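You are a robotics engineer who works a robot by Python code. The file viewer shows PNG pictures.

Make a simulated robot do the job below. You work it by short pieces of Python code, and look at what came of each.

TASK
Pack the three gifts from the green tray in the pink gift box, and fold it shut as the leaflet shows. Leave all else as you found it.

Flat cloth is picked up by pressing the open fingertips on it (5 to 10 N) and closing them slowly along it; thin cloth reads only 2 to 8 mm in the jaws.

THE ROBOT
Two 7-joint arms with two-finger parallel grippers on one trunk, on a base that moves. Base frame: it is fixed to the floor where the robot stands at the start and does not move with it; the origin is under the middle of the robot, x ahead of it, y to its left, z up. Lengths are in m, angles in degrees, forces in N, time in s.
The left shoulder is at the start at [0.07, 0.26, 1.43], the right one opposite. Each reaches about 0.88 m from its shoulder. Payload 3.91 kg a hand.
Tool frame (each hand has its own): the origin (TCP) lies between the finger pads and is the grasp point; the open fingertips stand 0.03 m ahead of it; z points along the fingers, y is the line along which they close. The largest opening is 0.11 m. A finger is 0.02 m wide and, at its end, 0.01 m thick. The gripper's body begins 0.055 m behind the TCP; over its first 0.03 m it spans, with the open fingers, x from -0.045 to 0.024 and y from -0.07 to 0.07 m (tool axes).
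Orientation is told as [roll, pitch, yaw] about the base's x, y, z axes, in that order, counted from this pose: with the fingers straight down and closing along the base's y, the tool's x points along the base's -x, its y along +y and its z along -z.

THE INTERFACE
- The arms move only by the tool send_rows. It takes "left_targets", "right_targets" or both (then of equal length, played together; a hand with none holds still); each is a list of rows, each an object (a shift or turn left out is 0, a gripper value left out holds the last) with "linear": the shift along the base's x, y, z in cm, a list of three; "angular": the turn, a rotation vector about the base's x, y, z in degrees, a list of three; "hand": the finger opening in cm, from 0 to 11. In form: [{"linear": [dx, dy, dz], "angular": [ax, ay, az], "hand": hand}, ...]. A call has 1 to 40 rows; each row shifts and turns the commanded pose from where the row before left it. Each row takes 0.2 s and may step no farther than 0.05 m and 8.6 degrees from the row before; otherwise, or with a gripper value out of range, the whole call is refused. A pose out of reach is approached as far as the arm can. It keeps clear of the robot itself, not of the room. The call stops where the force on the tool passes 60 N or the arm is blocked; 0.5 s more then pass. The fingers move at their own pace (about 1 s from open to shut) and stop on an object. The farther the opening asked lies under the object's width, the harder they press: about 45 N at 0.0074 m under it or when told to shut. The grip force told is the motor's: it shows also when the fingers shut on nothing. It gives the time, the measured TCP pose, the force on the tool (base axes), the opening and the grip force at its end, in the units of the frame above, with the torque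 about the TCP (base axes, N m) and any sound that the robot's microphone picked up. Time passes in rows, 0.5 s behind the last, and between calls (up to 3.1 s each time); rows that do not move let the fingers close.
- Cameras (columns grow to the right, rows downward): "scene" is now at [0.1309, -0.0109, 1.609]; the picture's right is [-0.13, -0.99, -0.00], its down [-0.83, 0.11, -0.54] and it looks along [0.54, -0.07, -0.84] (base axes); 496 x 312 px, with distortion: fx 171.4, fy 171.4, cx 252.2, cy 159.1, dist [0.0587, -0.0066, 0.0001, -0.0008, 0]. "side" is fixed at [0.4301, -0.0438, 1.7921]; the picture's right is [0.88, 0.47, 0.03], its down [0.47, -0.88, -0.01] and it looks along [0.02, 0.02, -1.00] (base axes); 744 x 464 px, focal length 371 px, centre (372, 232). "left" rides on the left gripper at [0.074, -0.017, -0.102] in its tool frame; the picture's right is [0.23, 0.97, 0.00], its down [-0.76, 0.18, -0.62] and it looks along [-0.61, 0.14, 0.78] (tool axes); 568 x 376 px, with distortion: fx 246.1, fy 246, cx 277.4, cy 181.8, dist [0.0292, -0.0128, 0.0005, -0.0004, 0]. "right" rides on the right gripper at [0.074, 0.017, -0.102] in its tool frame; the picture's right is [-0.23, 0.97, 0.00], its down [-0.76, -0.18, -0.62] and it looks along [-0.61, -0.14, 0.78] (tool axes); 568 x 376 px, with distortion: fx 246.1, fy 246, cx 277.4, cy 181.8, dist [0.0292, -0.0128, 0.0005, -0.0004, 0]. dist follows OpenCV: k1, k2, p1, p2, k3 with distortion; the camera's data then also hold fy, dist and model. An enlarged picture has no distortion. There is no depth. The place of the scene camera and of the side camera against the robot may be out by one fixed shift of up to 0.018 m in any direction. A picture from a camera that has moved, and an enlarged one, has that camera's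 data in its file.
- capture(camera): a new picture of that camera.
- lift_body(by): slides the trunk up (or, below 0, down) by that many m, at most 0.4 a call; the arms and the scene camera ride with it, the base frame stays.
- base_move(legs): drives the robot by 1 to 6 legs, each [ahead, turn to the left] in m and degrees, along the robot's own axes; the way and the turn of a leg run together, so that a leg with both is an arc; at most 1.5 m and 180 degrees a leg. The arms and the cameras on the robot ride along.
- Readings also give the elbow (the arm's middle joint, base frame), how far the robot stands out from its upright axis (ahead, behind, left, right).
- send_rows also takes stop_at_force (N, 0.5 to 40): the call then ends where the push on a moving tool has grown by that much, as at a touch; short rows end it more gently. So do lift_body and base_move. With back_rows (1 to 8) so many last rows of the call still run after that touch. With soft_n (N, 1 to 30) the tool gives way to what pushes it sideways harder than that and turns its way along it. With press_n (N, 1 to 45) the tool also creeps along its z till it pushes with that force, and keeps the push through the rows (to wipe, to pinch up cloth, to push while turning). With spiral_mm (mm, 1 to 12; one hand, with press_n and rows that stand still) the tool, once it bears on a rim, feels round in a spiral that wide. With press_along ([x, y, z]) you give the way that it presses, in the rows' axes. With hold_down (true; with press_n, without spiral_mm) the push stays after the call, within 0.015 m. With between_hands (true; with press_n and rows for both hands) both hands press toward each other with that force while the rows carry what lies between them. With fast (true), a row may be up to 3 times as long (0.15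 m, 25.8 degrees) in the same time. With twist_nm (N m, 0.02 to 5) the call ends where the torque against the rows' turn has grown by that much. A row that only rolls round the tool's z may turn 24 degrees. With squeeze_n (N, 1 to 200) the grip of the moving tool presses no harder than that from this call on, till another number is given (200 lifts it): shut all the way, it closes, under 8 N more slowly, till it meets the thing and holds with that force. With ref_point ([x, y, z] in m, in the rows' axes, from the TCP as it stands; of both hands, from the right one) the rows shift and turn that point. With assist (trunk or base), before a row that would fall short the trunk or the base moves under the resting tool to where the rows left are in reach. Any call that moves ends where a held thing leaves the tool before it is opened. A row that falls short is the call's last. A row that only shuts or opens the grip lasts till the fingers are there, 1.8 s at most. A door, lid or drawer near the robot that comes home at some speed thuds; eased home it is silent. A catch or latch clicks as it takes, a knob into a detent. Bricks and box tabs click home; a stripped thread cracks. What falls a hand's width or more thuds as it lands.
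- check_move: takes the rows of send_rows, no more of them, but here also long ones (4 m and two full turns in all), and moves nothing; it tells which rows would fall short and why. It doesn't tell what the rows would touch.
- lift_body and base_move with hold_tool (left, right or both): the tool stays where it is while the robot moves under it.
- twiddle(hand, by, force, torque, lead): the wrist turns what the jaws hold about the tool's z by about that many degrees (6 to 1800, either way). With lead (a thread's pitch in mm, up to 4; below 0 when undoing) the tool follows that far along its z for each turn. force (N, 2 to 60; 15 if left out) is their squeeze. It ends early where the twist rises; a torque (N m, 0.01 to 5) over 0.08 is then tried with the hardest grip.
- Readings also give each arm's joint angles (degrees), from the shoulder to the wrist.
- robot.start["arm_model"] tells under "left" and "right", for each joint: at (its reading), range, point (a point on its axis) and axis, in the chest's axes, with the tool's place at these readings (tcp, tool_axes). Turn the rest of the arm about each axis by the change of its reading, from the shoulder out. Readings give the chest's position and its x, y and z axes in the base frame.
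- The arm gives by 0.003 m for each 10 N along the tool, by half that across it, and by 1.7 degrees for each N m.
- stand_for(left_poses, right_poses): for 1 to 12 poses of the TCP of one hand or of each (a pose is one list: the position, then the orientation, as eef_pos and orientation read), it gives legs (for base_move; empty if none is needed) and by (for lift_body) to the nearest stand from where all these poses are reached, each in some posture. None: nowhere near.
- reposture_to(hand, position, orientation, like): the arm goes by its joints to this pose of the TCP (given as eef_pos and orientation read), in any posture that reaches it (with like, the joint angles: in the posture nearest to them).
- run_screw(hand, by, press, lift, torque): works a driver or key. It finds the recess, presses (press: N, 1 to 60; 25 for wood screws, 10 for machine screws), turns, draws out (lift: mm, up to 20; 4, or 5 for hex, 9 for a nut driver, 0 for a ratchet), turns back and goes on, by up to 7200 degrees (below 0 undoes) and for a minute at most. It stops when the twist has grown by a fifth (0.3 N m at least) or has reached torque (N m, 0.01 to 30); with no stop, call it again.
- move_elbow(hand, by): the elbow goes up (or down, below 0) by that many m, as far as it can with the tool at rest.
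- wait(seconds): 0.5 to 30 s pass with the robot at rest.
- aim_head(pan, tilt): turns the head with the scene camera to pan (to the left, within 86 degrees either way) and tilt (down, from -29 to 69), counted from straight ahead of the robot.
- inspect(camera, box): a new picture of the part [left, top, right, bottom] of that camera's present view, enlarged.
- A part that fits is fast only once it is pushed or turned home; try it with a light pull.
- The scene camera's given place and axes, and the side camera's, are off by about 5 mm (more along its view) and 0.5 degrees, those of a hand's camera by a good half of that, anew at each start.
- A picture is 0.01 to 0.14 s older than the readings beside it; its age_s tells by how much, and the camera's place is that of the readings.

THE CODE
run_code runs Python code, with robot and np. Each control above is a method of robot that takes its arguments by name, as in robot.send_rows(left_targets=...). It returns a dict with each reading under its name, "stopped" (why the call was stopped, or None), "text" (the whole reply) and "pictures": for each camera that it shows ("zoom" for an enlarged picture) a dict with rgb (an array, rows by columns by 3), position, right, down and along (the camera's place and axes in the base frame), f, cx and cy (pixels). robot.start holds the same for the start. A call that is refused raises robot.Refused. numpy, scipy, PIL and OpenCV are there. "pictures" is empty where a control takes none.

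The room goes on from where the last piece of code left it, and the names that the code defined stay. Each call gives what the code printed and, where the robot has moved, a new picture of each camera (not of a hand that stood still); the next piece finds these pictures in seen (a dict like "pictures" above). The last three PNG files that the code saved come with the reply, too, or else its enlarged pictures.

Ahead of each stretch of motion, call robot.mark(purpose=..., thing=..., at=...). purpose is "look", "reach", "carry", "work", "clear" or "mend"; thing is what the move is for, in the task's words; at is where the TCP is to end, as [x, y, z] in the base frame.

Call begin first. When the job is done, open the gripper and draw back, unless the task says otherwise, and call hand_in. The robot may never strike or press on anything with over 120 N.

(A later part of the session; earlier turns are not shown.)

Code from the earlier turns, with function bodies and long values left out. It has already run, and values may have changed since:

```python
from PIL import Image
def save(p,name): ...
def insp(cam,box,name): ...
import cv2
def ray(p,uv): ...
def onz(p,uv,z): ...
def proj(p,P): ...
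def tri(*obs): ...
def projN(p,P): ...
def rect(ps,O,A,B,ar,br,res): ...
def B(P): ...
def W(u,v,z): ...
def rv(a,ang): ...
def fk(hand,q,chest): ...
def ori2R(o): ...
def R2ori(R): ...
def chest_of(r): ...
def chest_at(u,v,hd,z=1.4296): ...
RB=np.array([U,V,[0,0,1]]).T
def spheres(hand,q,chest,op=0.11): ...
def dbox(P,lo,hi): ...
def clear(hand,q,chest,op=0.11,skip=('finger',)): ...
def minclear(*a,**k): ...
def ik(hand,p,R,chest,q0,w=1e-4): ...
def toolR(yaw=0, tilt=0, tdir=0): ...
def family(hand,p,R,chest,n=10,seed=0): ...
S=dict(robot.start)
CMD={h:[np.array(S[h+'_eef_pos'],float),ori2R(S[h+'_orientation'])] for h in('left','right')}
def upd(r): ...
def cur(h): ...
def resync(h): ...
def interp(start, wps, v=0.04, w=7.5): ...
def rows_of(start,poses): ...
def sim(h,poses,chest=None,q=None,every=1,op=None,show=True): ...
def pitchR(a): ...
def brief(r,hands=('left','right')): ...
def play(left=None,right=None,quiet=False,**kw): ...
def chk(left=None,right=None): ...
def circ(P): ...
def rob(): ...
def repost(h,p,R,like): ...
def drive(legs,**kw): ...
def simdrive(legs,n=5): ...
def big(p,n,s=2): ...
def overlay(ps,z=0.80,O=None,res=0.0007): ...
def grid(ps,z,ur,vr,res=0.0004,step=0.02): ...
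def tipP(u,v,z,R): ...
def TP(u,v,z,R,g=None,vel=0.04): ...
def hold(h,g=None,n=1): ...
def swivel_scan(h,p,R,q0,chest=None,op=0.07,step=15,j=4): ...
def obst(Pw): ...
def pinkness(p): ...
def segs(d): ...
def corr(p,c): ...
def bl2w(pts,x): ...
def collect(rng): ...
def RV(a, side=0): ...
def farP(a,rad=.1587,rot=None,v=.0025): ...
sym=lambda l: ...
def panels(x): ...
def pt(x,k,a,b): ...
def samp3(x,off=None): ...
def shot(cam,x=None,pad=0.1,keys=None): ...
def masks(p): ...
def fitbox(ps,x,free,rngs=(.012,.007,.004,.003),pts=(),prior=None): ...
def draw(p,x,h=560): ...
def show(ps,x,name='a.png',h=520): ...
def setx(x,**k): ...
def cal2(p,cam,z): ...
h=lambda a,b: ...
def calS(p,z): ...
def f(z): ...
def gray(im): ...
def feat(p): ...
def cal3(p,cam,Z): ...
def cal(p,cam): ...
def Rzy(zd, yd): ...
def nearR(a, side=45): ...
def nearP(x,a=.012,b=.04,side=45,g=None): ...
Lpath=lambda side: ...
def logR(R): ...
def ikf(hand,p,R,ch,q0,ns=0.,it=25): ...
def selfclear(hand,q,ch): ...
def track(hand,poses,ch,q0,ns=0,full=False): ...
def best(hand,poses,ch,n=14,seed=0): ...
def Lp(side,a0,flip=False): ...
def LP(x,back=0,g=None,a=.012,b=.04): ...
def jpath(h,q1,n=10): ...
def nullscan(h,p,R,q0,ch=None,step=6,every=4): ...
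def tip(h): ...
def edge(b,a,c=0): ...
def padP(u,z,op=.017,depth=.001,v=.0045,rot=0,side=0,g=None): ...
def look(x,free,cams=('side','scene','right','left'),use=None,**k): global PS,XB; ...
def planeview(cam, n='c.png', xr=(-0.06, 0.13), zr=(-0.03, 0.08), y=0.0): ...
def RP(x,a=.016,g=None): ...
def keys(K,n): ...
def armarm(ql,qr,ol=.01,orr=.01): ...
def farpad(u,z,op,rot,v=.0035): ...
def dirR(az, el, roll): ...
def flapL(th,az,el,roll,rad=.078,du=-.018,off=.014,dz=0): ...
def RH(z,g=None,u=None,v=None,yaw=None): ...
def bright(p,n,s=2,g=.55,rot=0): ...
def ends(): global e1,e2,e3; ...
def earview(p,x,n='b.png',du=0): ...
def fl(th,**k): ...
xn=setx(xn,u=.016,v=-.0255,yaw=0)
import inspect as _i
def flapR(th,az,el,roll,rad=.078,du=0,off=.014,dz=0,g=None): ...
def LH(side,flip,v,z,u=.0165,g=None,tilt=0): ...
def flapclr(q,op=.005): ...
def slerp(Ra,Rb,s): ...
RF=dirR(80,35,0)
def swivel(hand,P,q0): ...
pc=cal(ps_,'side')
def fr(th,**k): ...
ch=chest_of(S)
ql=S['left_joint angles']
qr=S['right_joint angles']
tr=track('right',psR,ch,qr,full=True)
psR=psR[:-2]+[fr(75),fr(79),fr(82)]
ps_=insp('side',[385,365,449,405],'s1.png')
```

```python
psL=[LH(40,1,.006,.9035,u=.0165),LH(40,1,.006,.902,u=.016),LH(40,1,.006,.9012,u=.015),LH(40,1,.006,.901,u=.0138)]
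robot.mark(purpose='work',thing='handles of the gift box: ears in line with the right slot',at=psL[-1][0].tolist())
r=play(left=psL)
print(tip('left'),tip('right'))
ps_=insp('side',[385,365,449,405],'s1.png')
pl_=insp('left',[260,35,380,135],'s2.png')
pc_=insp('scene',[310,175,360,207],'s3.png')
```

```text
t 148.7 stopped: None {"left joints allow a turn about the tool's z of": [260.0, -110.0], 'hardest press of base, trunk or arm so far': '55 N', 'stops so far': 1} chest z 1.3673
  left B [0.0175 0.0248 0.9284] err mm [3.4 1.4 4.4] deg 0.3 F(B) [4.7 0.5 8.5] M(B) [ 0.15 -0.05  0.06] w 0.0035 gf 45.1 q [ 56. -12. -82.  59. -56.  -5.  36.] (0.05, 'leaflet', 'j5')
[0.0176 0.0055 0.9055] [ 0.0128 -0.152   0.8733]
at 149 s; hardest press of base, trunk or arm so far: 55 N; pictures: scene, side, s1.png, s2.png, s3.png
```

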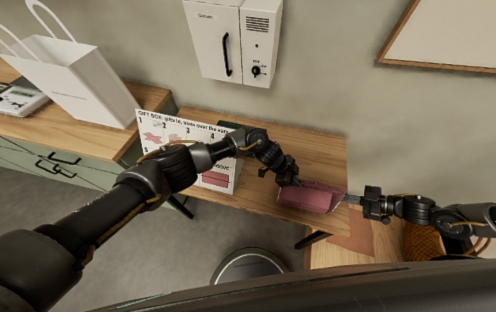

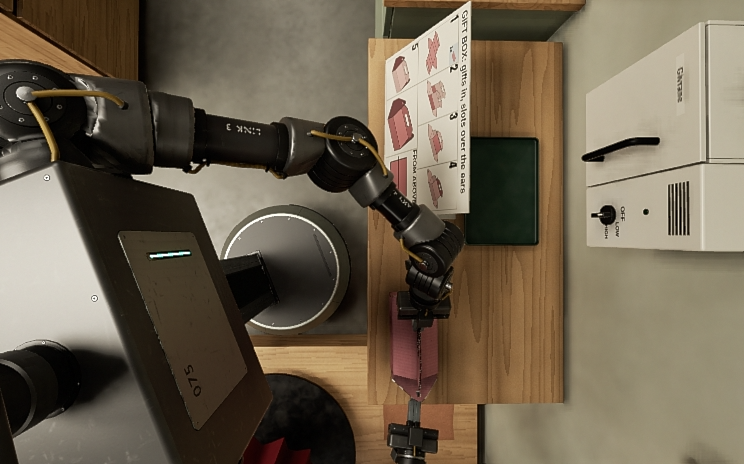

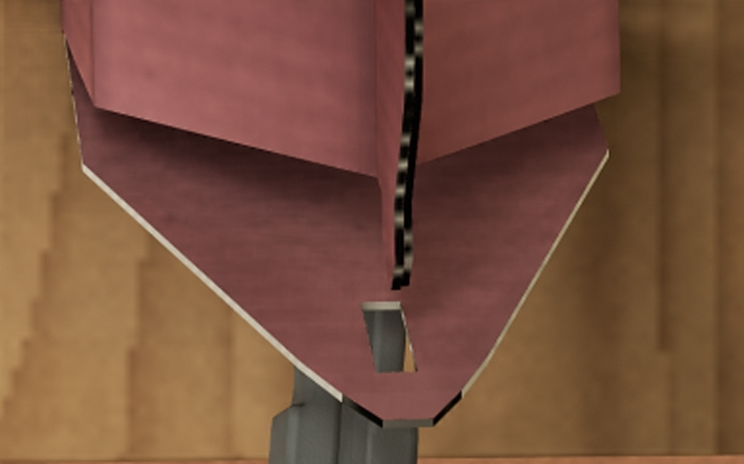

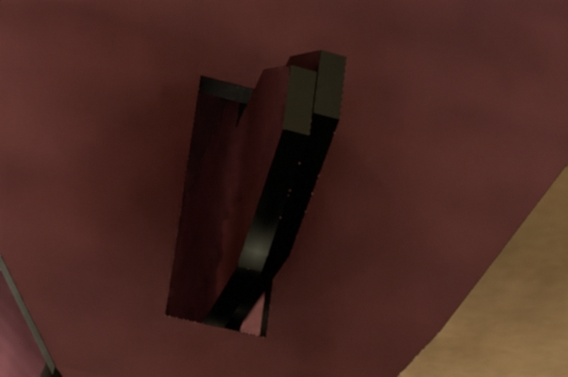

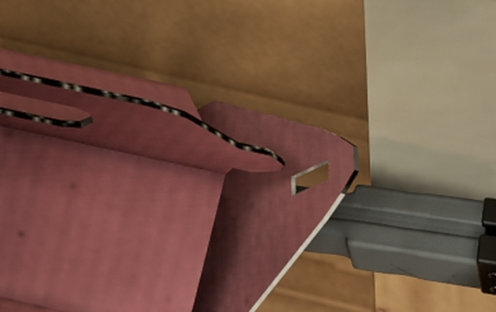

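```python
RE=CMD['right'][1]
def FRp(v,u=.0155,z=.8715): return TP(u,v,z,RE)[:3]
robot.mark(purpose='work',thing='right end flap of the gift box',at=FRp(-.125)[0].tolist())
r=play(right=[FRp(v,u) for v,u in((-.147,.015),(-.144,.0157),(-.141,.0164),(-.1385,.017),(-.136,.017),(-.134,.017))],stop_at_force=3)
F=RB.T@S['right_wrist_force'];print(tip('right'),F)
if not r['stopped'] and F[1]>-2.2 and tip('right')[1]>-.138:
    r=play(right=[FRp(v,.017) for v in(-.1315,-.129,-.127,-.1255,-.1245)],stop_at_force=5)
    print(tip('right'))
print(tip('left'),RB.T@S['left_wrist_force'])
ps_=insp('side',[385,365,449,405],'s1.png')
pc_=insp('scene',[310,175,360,207],'s3.png')
```

```text
t 150.1 stopped: stopped in row 5 (right hand): the force on the tool changed by as much as was asked; the commanded pose now lies on the row's line, as far along as the tool got {"right joints allow a turn about the tool's z of": [130.0, -220.0], 'hardest press of base, trunk or arm so far': '55 N', 'stops so far': 1, 'stopped in row 5 (right hand)': "the force on the tool changed by as much as was asked; the commanded pose now lies on the row's line, as far along as the tool got"} chest z 1.3677
  right B [ 0.012  -0.1671  0.8874] err mm [0. 0. 0.] deg 0.0 F(B) [-0.8  0.1 -0.1] M(B) [ 0.02 -0.    0.01] w 0.0 gf 34.9 q [  45.   73. -122.   95.   28.   26.   48.] (0.071, 'table', 'cam')
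[ 0.0168 -0.1416  0.8724] [-0.7577  0.077  -0.1   ]
[0.0172 0.0055 0.9056] [-0.2339  0.8157  1.5   ]
at 150 s; hardest press of base, trunk or arm so far: 55 N; pictures: scene, right, side, s1.png, s3.png
```

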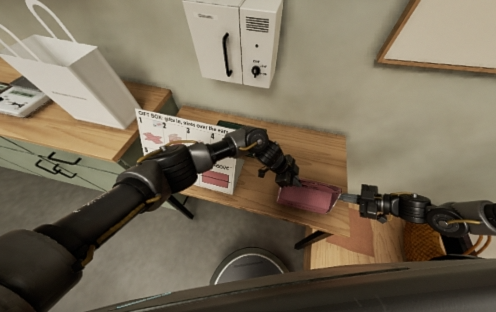

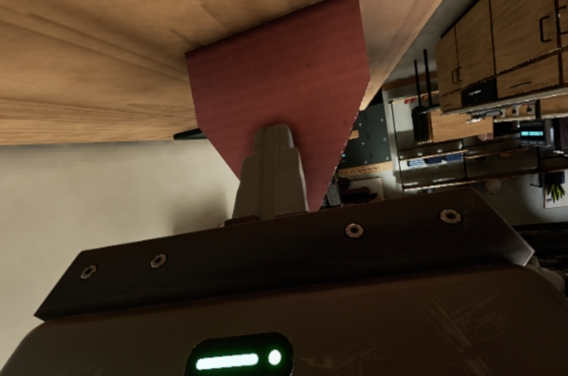

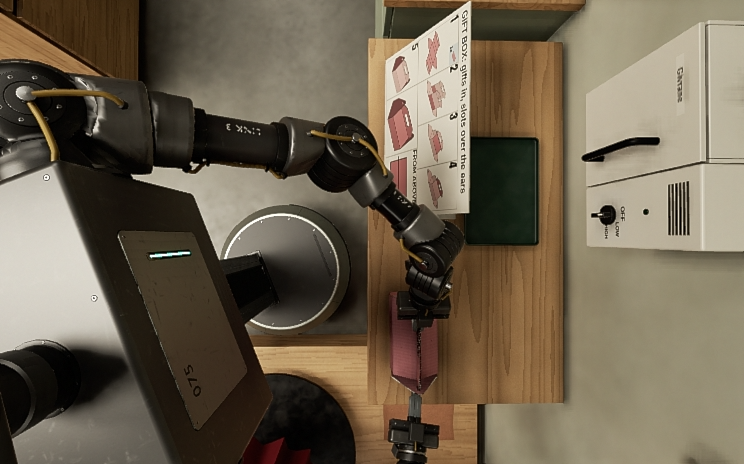

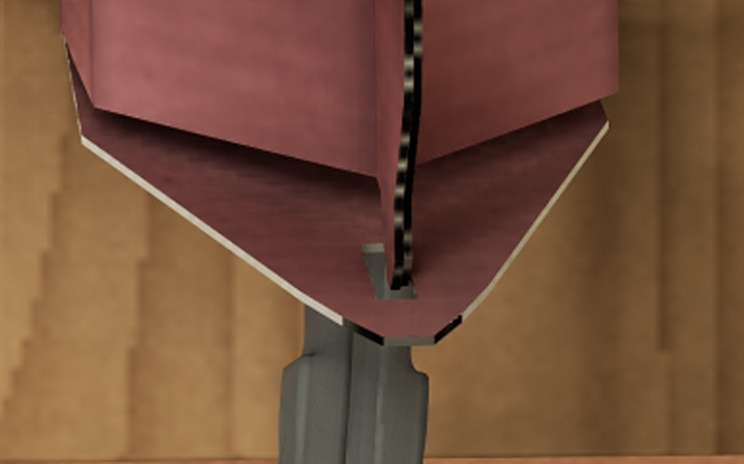

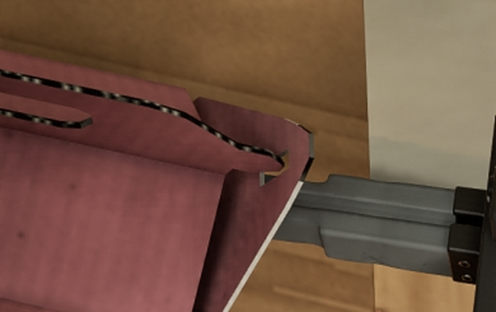

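```python
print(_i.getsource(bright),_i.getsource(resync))
print(tip('left'),B(CMD['left'][0]+.03*CMD['left'][1][:,2]),(RB.T@cur('left')[1]).round(3))
pl_=robot.inspect(camera='left',box=[250,42,377,126])['pictures']['zoom']
ps_=robot.inspect(camera='side',box=[409,382,429,395])['pictures']['zoom']
pc_=robot.inspect(camera='scene',box=[330,186,346,196])['pictures']['zoom']
def big(p,n,k=2,g=.55):
    a=(255*(p['rgb']/255.)**g).astype(np.uint8);Image.fromarray(cv2.resize(a,None,fx=k,fy=k,interpolation=cv2.INTER_CUBIC)).save(n)
big(pl_,'s1.png');big(ps_,'s2.png',1,.7);big(pc_,'s3.png',1.5,.7)
print(B(pl_['position']),B(ps_['position']),B(pc_['position']))
```

```text
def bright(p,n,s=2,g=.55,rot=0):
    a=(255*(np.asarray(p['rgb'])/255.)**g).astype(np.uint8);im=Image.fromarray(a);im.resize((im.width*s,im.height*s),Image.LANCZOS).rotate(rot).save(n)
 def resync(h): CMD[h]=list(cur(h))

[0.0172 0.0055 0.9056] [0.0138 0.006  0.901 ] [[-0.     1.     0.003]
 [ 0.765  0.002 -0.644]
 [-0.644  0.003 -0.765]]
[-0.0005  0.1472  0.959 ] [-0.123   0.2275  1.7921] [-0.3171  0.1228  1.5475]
at 150 s; hardest press of base, trunk or arm so far: 55 N; pictures: s1.png, s2.png, s3.png
```

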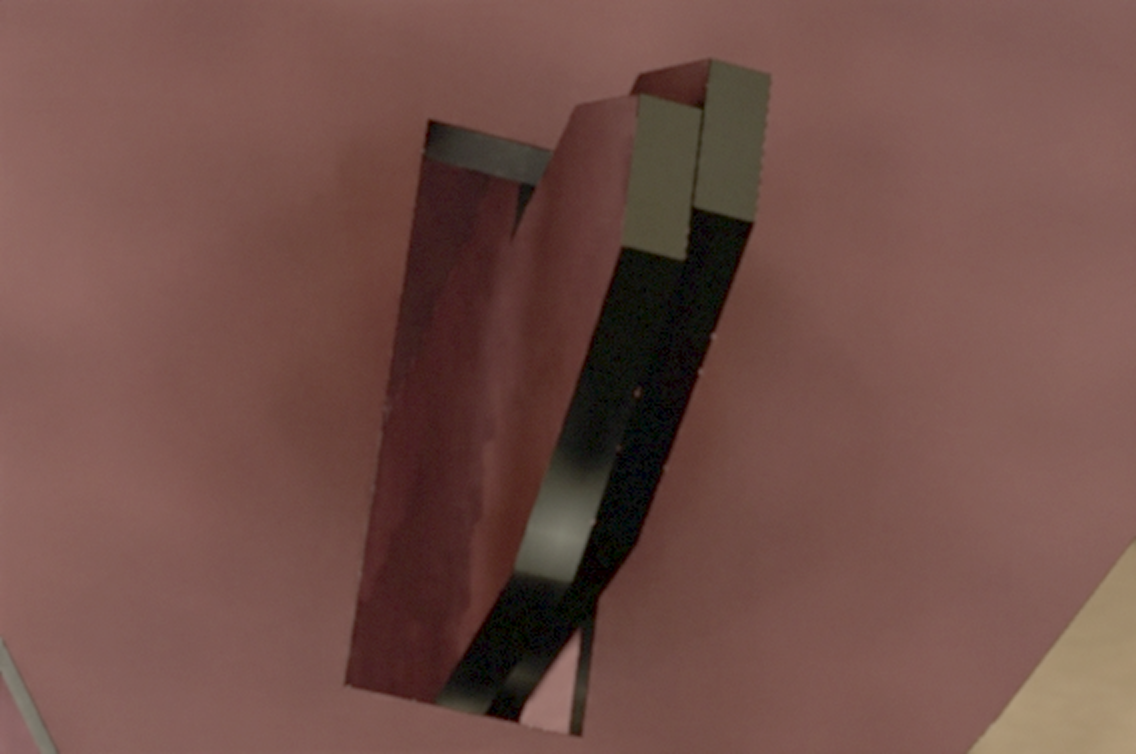

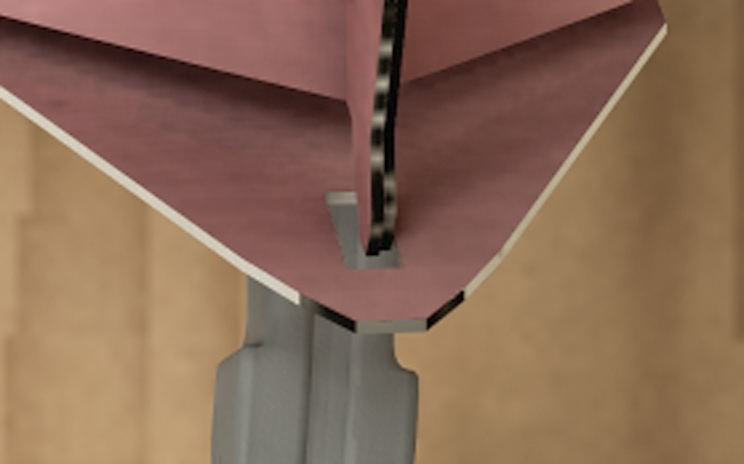

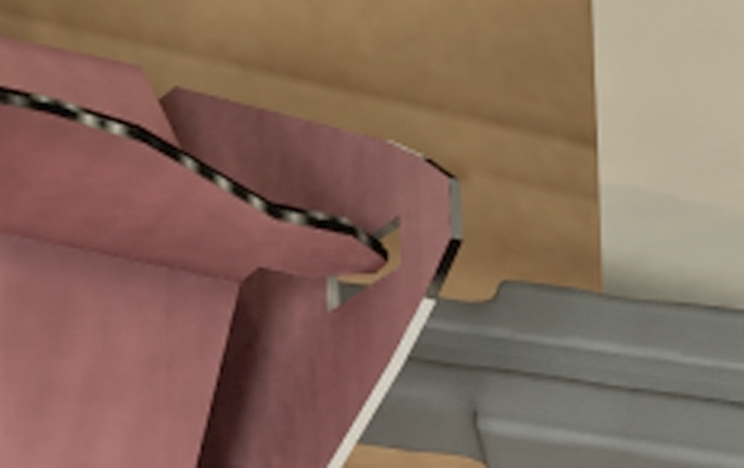

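```python
resync('left')
robot.mark(purpose='work',thing='right end flap of the gift box',at=FRp(-.125)[0].tolist())
r=play(right=[FRp(v,u,.8722) for v,u in((-.140,.017),(-.1385,.0178),(-.137,.0188),(-.1358,.0198),(-.1346,.0205),(-.1335,.021))],stop_at_force=7)
F=RB.T@S['right_wrist_force'];print(tip('right'),F)
print(tip('left'),RB.T@S['left_wrist_force'],RB.T@S['left_moment'])
ps_=robot.inspect(camera='side',box=[409,382,429,395])['pictures']['zoom']
pc_=robot.inspect(camera='scene',box=[330,186,346,196])['pictures']['zoom']
big(ps_,'s2.png',1,.7);big(pc_,'s3.png',1.5,.7)
```

```text
t 151.6 stopped: None {"right joints allow a turn about the tool's z of": [130.0, -220.0], 'hardest press of base, trunk or arm so far': '55 N', 'stops so far': 1} chest z 1.3671
  right B [ 0.0154 -0.1624  0.8877] err mm [ 0.7 -3.5  0.5] deg 0.7 F(B) [-1.1 -2.4 -0.8] M(B) [-0.04  0.06  0.05] w 0.0 gf 34.3 q [  46.   73. -121.   95.   26.   27.   49.] (0.067, 'table', 'cam')
[ 0.0196 -0.1368  0.8727] [-1.0856 -2.371  -0.8   ]
[0.0185 0.0063 0.9053] [2.1541 2.236  0.8   ] [-0.0136 -0.0039  0.19  ]
at 152 s; hardest press of base, trunk or arm so far: 55 N; pictures: scene, right, side, s2.png, s3.png
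```

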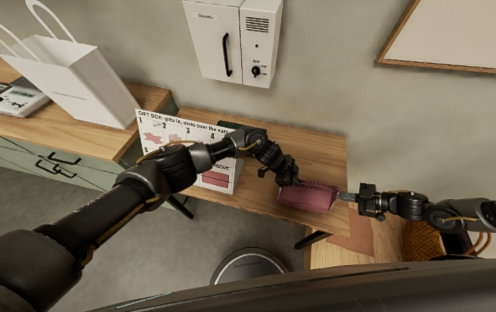

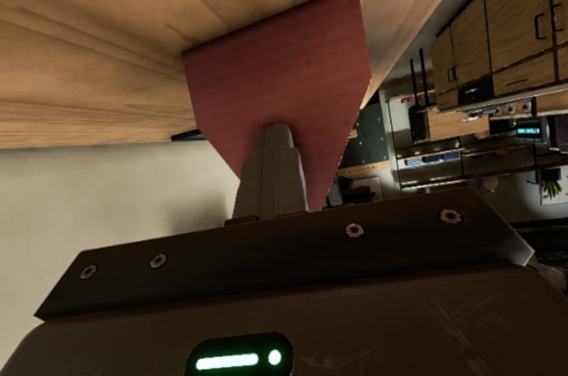

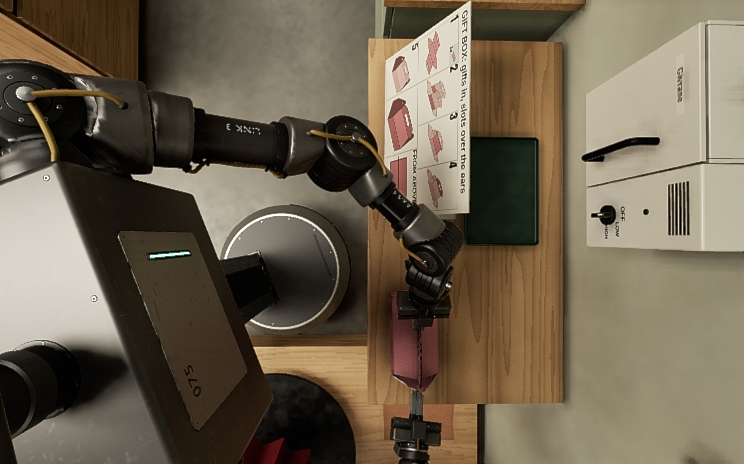

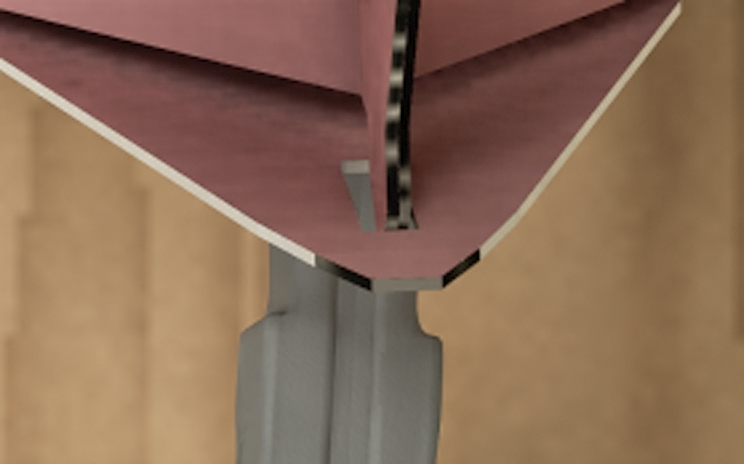

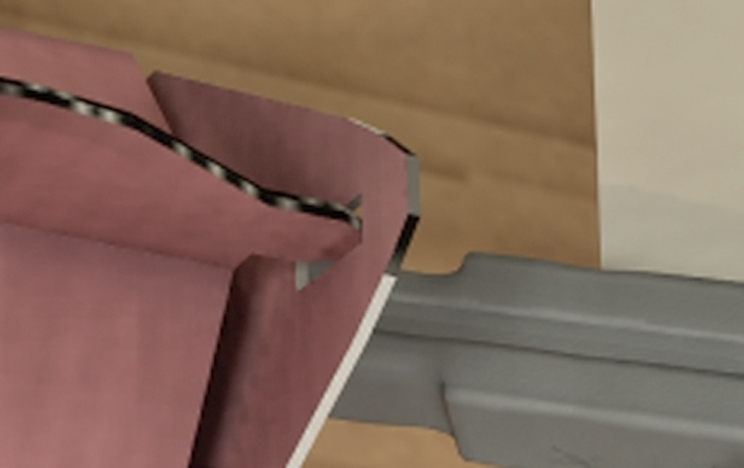

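```python
robot.mark(purpose='work',thing='right end flap of the gift box',at=FRp(-.122,.02)[0].tolist())
r=play(right=[FRp(v,u,.8722) for v,u in((-.131,.021),(-.1285,.0208),(-.1262,.0205),(-.1242,.0202),(-.1228,.02),(-.1218,.02))],stop_at_force=6)
F=RB.T@S['right_wrist_force'];print(tip('right'),F)
print(tip('left'),RB.T@S['left_wrist_force'],RB.T@S['left_moment'])
ps_=insp('side',[385,365,449,405],'s1.png')
pc_=insp('scene',[310,175,360,207],'s3.png')
```

```text
t 153.3 stopped: stopped in row 6 (right hand): the force on the tool changed by as much as was asked; the commanded pose now lies on the row's line, as far along as the tool got {"right joints allow a turn about the tool's z of": [130.0, -220.0], 'heard': 'click, click', 'hardest press of base, trunk or arm so far': '55 N', 'stops so far': 1, 'stopped in row 6 (right hand)': "the force on the tool changed by as much as was asked; the commanded pose now lies on the row's line, as far along as the tool got"} chest z 1.3671
  right B [ 0.0166 -0.1546  0.8867] err mm [0. 0. 0.] deg 0.0 F(B) [ 0.8 -0.6 -0.1] M(B) [-0.02  0.    0.01] w 0.0 gf 34.2 q [  46.   72. -121.   95.   26.   26.   49.] (0.063, 'table', 'cam')
[ 0.0209 -0.1289  0.8718] [ 0.8261 -0.5723 -0.1   ]
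[0.0179 0.0081 0.9035] [0.057  1.3404 0.6   ] [ 0.0301 -0.0281 -0.03  ]
at 153 s; hardest press of base, trunk or arm so far: 55 N; pictures: scene, right, side, s1.png, s3.png
```

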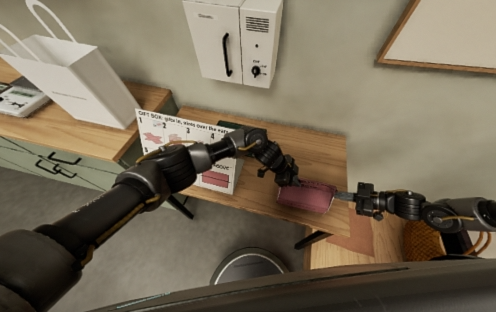

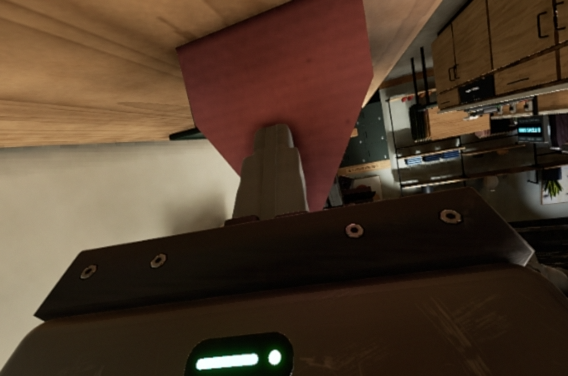

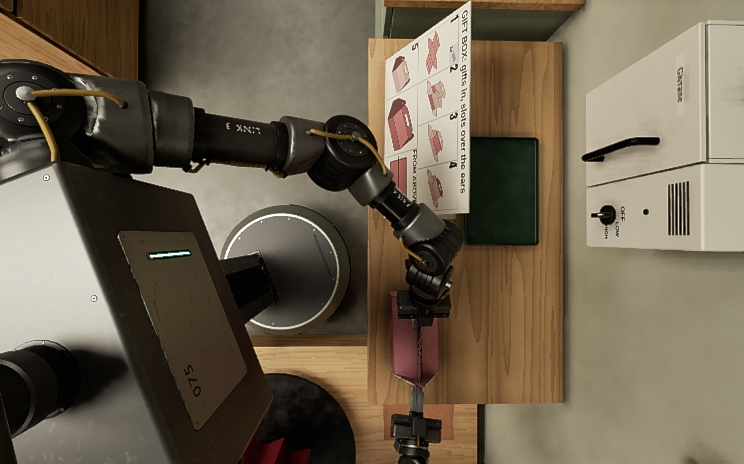

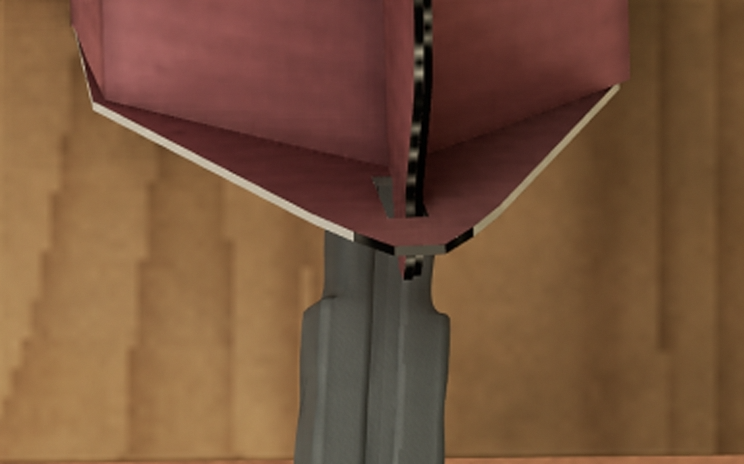

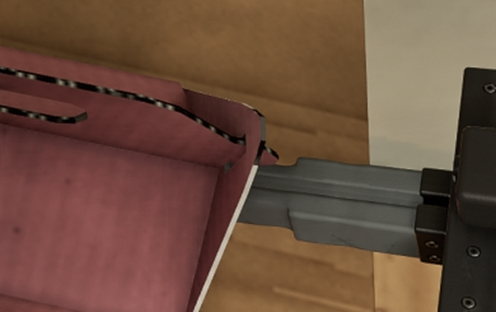

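```python
pc=cal(ps_,'side')
a=B(onz(pc,(420,250),.936));e=B(onz(pc,(409,279),.9135));s=B(onz(pc,(408,217),.921));print(a,e,s)
print('flap angle',90+np.degrees(np.arcsin((a[1]-(e[1]+.013))/.135)),'ear beyond inner face',s[1]-e[1])
pl_=insp('left',[200,10,440,170],'s2.png')
print(r['text'])
```

```text
[ 0.0171 -0.1225  0.936 ] [ 0.0183 -0.1375  0.9135] [ 0.0171 -0.1219  0.921 ]
flap angle 90.83784488213735 ear beyond inner face 0.01554325744817936
t: 153.3
left_eef_pos: [0.6501, -0.1506, 0.9264]
left_orientation: [0.3, -40.1, -60.7]
left_wrist_force: [-0.6, 1.2, 0.6]
left_moment: [0.04, -0.01, -0.03]
left_gripper_width: 0.0035
left_finger_force: 44.8
left_joint angles: [55.7, -11.7, -82.3, 59.5, -55.6, -5.4, 36.0]
left_elbow: [0.3419, 0.0633, 1.1692]
right_eef_pos: [0.7374, -0.3103, 0.8867]
right_orientation: [0.8, -60.2, 108.5]
right_wrist_force: [1.0, -0.1, -0.1]
right_moment: [-0.02, -0.01, 0.01]
right_gripper_width: 0.0
right_finger_force: 34.2
right_joint angles: [45.5, 72.2, -120.9, 95.2, 26.4, 26.1, 48.8]
right_elbow: [0.7857, -0.5969, 1.2571]
right joints allow a turn about the tool's z of: [130.0, -220.0]
trunk travel left (down, up): [-0.879, 0.061]
robot x, y, heading: [0.2175, -0.3209, 49.7]
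stands out: [0.538, 0.284, 0.327, 0.683]
chest position: [0.2185, -0.322, 1.3671]
chest axes: [[0.647, 0.7625, -0.0001], [-0.7625, 0.647, 0.0002], [0.0002, -0.0001, 1.0]]
head pan, tilt: [-7.5, 57.3]
heard: click, click
hardest press of base, trunk or arm so far: 55 N
stops so far: 1
stopped in row 6 (right hand): the force on the tool changed by as much as was asked; the commanded pose now lies on the row's line, as far along as the tool got
at 153 s; hardest press of base, trunk or arm so far: 55 N; pictures: s2.png
```

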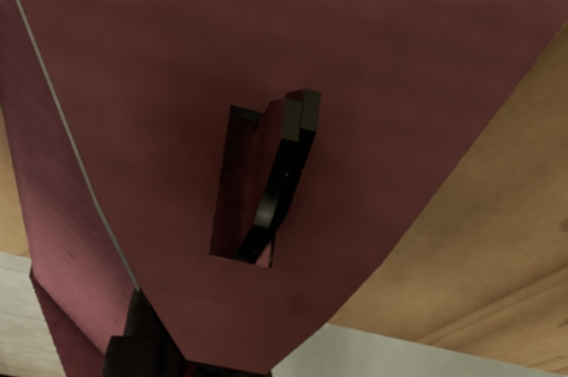

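```python
resync('left');resync('right')
pL,RL=CMD['left'];pR,RR_=CMD['right']
psL=[(pL,RL,4.0)]+interp(CMD['left'],[(pL-.02*RL[:,2],RL,4.0,.02),(pL-.07*RL[:,2],RL,6.0,.028),TP(.0,.075,1.03,RL,8.0,.03)])
psR=[(pR,RR_,None)]+interp(CMD['right'],[TP(.019,-.147,.875,RR_,None,.02),TP(.014,-.195,.895,RR_,5.0,.028),TP(.005,-.255,.95,RR_,8.0,.03)])
ch=chest_of(S);ql=S['left_joint angles'];qr=S['right_joint angles']
tl=track('left',psL,ch,ql,full=True);tr=track('right',psR,ch,qr,full=True)
for q in tl['Q']:print(q.round(),minclear('left',q,ch,.08),flapclr(q,.04))
for q in tr['Q']:print(q.round(),minclear('right',q,ch,.08))
chk(left=psL,right=psR)
```

```text
[ 56. -12. -82.  59. -56.  -5.  36.] (0.048, 'leaflet', 'j5') (0.021, 'finger')
[ 57.  -9. -81.  64. -58.  -6.  38.] (0.049, 'leaflet', 'j5') (0.021, 'finger')
[ 58.  -7. -79.  69. -60.  -7.  40.] (0.057, 'leaflet', 'j5') (0.022, 'finger')
[ 59.  -4. -77.  73. -63.  -7.  43.] (0.059, 'leaflet', 'cam') (0.026, 'finger')
[ 61.  -3. -75.  78. -65.  -7.  47.] (0.067, 'leaflet', 'cam') (0.045, 'finger')
[ 62.  -1. -73.  83. -68.  -7.  51.] (0.077, 'leaflet', 'cam') (0.068, 'finger')
[ 64.   0. -72.  87. -70.  -7.  55.] (0.09, 'leaflet', 'cam') (0.092, 'finger')
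[  46.   72. -121.   95.   26.   26.   49.] (0.063, 'table', 'cam')
[  45.   74. -121.   94.   27.   29.   49.] (0.076, 'table', 'cam')
[  45.   77. -121.   94.   27.   32.   49.] (0.1, 'table', 'cam')
[  46.   79. -122.   93.   27.   35.   49.] (0.124, 'table', 'cam')
[  47.   83. -122.   94.   25.   38.   49.] (0.113, 'manneq', 'elbow')
[  49.   87. -122.   95.   23.   41.   48.] (0.096, 'manneq', 'elbow')
[  50.   91. -121.   96.   20.   44.   47.] (0.079, 'manneq', 'elbow')
every row is in reach
at 153 s; hardest press of base, trunk or arm so far: 55 N; pictures: scene, side
```

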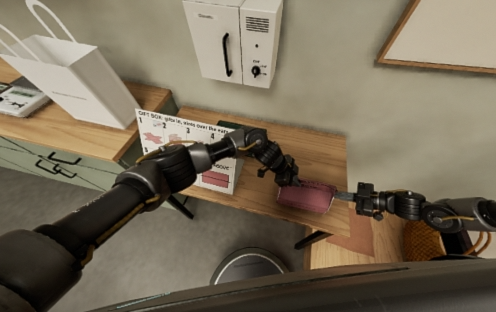

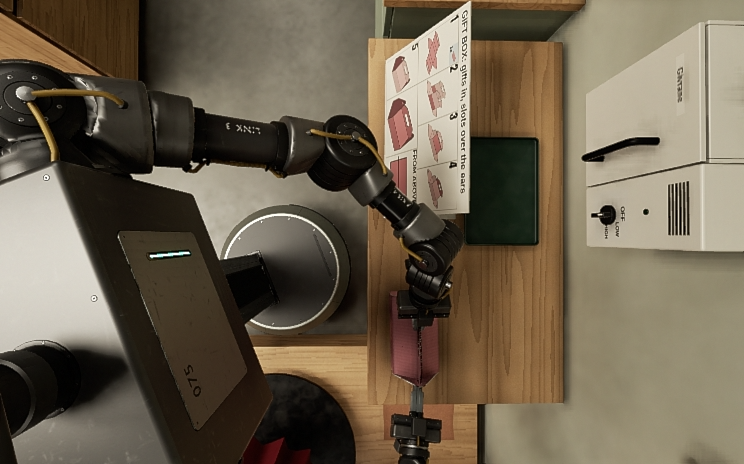

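```python
psL=[(pL,RL,4.0)]+interp(CMD['left'],[(pL-.02*RL[:,2],RL,4.0,.02),(pL-.07*RL[:,2],RL,6.0,.028),TP(.0,.085,1.06,RL,9.0,.03)])
psR=[(pR,RR_,None)]+interp(CMD['right'],[TP(.020,-.147,.875,RR_,None,.02),TP(.024,-.195,.892,RR_,5.0,.028),TP(.045,-.265,.935,RR_,9.0,.022)])
tl=track('left',psL,ch,ql,full=True);tr=track('right',psR,ch,qr,full=True);print(tl['clear'],tl['margin'],tr['clear'],tr['margin'],tl['q1'])
if min(tl['clear'][0],tr['clear'][0])>.04 and tl['margin']>=9:
    robot.mark(purpose='clear',thing='gift box',at=psL[-1][0].tolist())
    r=play(left=psL,right=psR,squeeze_n=200)
    ps_=insp('side',[325,280,505,400],'s1.png')
    pc_=insp('scene',[262,162,358,222],'s3.png')
```

```text
(0.048, 'leaflet', 'j5') 11 (0.063, 'table', 'cam') 26 [67, 1, -70, 90, -72, -5, 59]
t 155.8 stopped: None {"left joints allow a turn about the tool's z of": [270.0, -110.0], "right joints allow a turn about the tool's z of": [120.0, -230.0], 'hardest press of base, trunk or arm so far': '55 N', 'stops so far': 1} chest z 1.3693
  left B [-0.0003  0.1038  1.0845] err mm [ 0.2 -0.5  1.6] deg 0.3 F(B) [ 0.1 -0.5 -0.3] M(B) [0.   0.01 0.03] w 0.0895 gf 0.1 q [ 68.   2. -73.  91. -69.  -4.  60.] (0.104, 'leaflet', 'cam')
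  right B [ 0.0383 -0.2924  0.9519] err mm [-1.3 -2.7  2. ] deg 0.1 F(B) [ 0.4 -0.2  0.9] M(B) [-0.03 -0.01  0.  ] w 0.0903 gf 0.0 q [  47.   86. -117.   86.   24.   48.   53.] (0.104, 'manneq', 'elbow')
at 156 s; hardest press of base, trunk or arm so far: 55 N; pictures: scene, right, left, side, s1.png, s3.png
```

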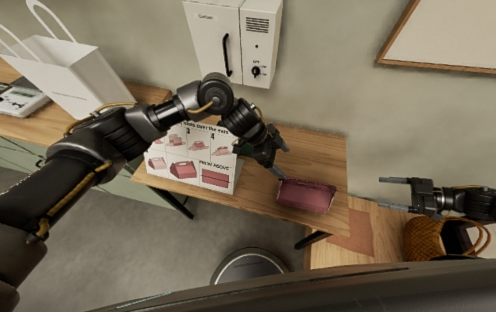

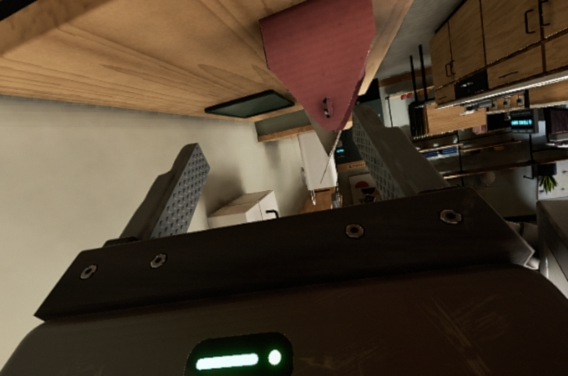

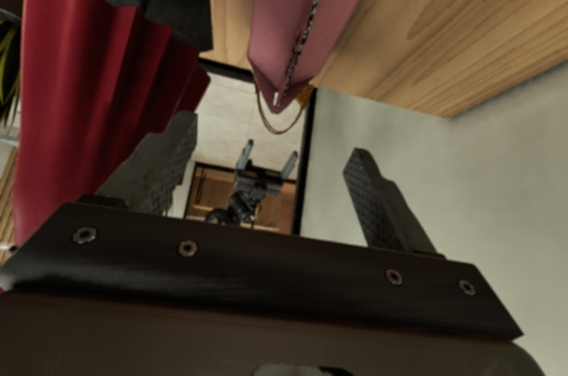

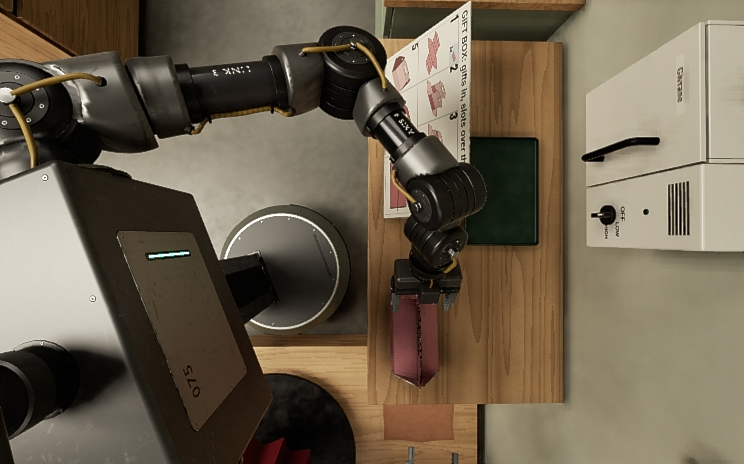

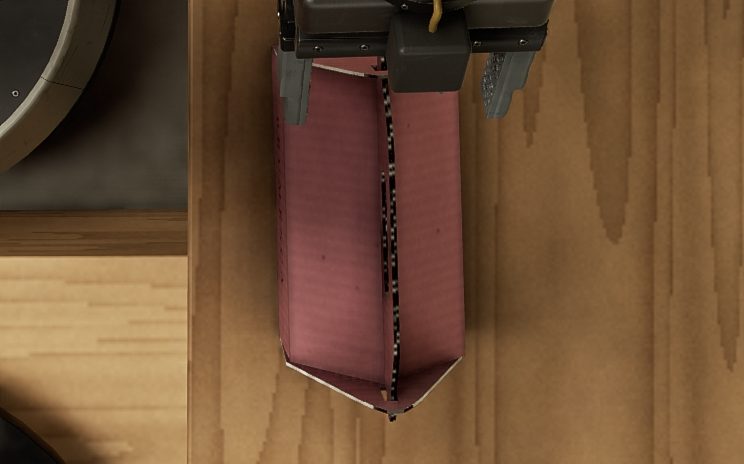

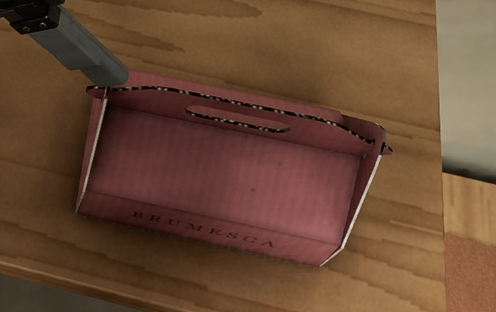

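```python
pr_=robot.inspect(camera='right',box=[280,75,375,138])['pictures']['zoom'];bright(pr_,'s1.png',1,.6,180)
a=robot.start['pictures']['side']['rgb'];c=robot.capture(camera='side');b=c['pictures']['side']['rgb']
Image.fromarray(np.vstack([np.asarray(a),np.asarray(b)]).astype(np.uint8)).save('s2.png')
p1=robot.inspect(camera='scene',box=[140,140,240,203])['pictures']['zoom'];p2=robot.inspect(camera='scene',box=[262,162,358,222])['pictures']['zoom']
Image.fromarray(np.vstack([np.asarray(p1['rgb']),np.asarray(p2['rgb'])]).astype(np.uint8)).save('s3.png')
print(c.get('heard'),c.get('t'))
```

```text
None None
at 156 s; hardest press of base, trunk or arm so far: 55 N; pictures: s1.png, s2.png, s3.png
```

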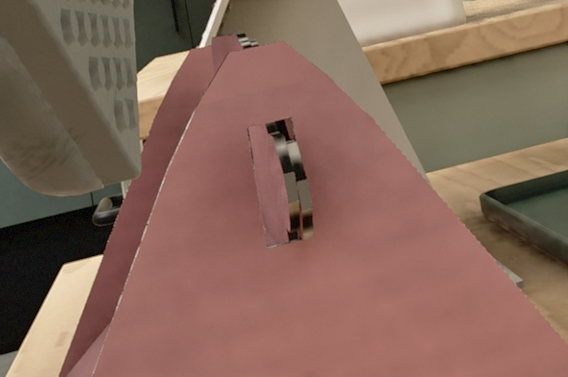

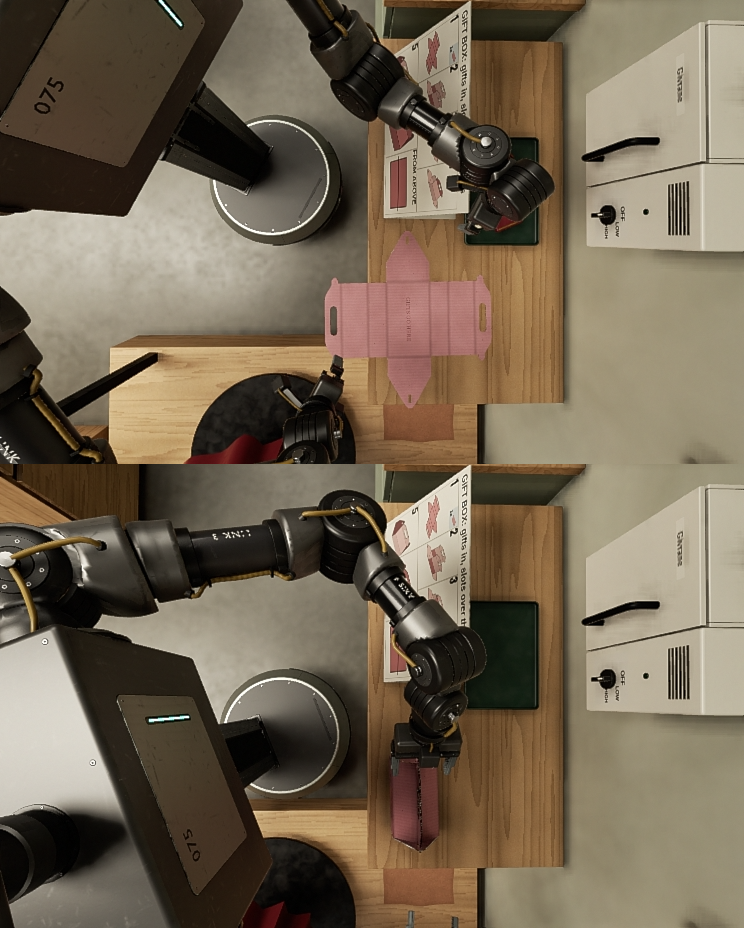

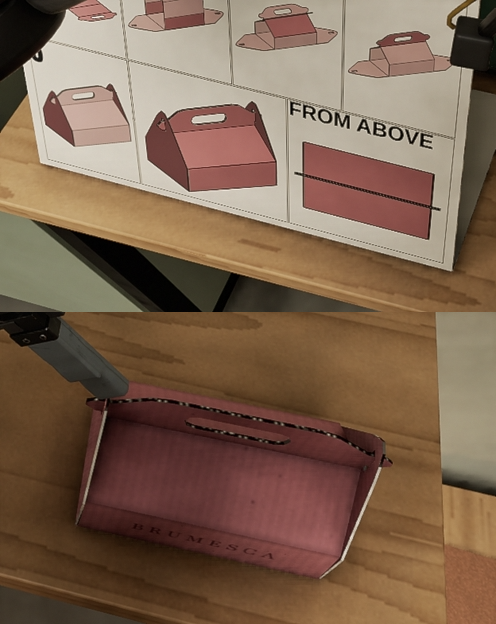

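Request:
hand_in()

```text
Handed in.
```

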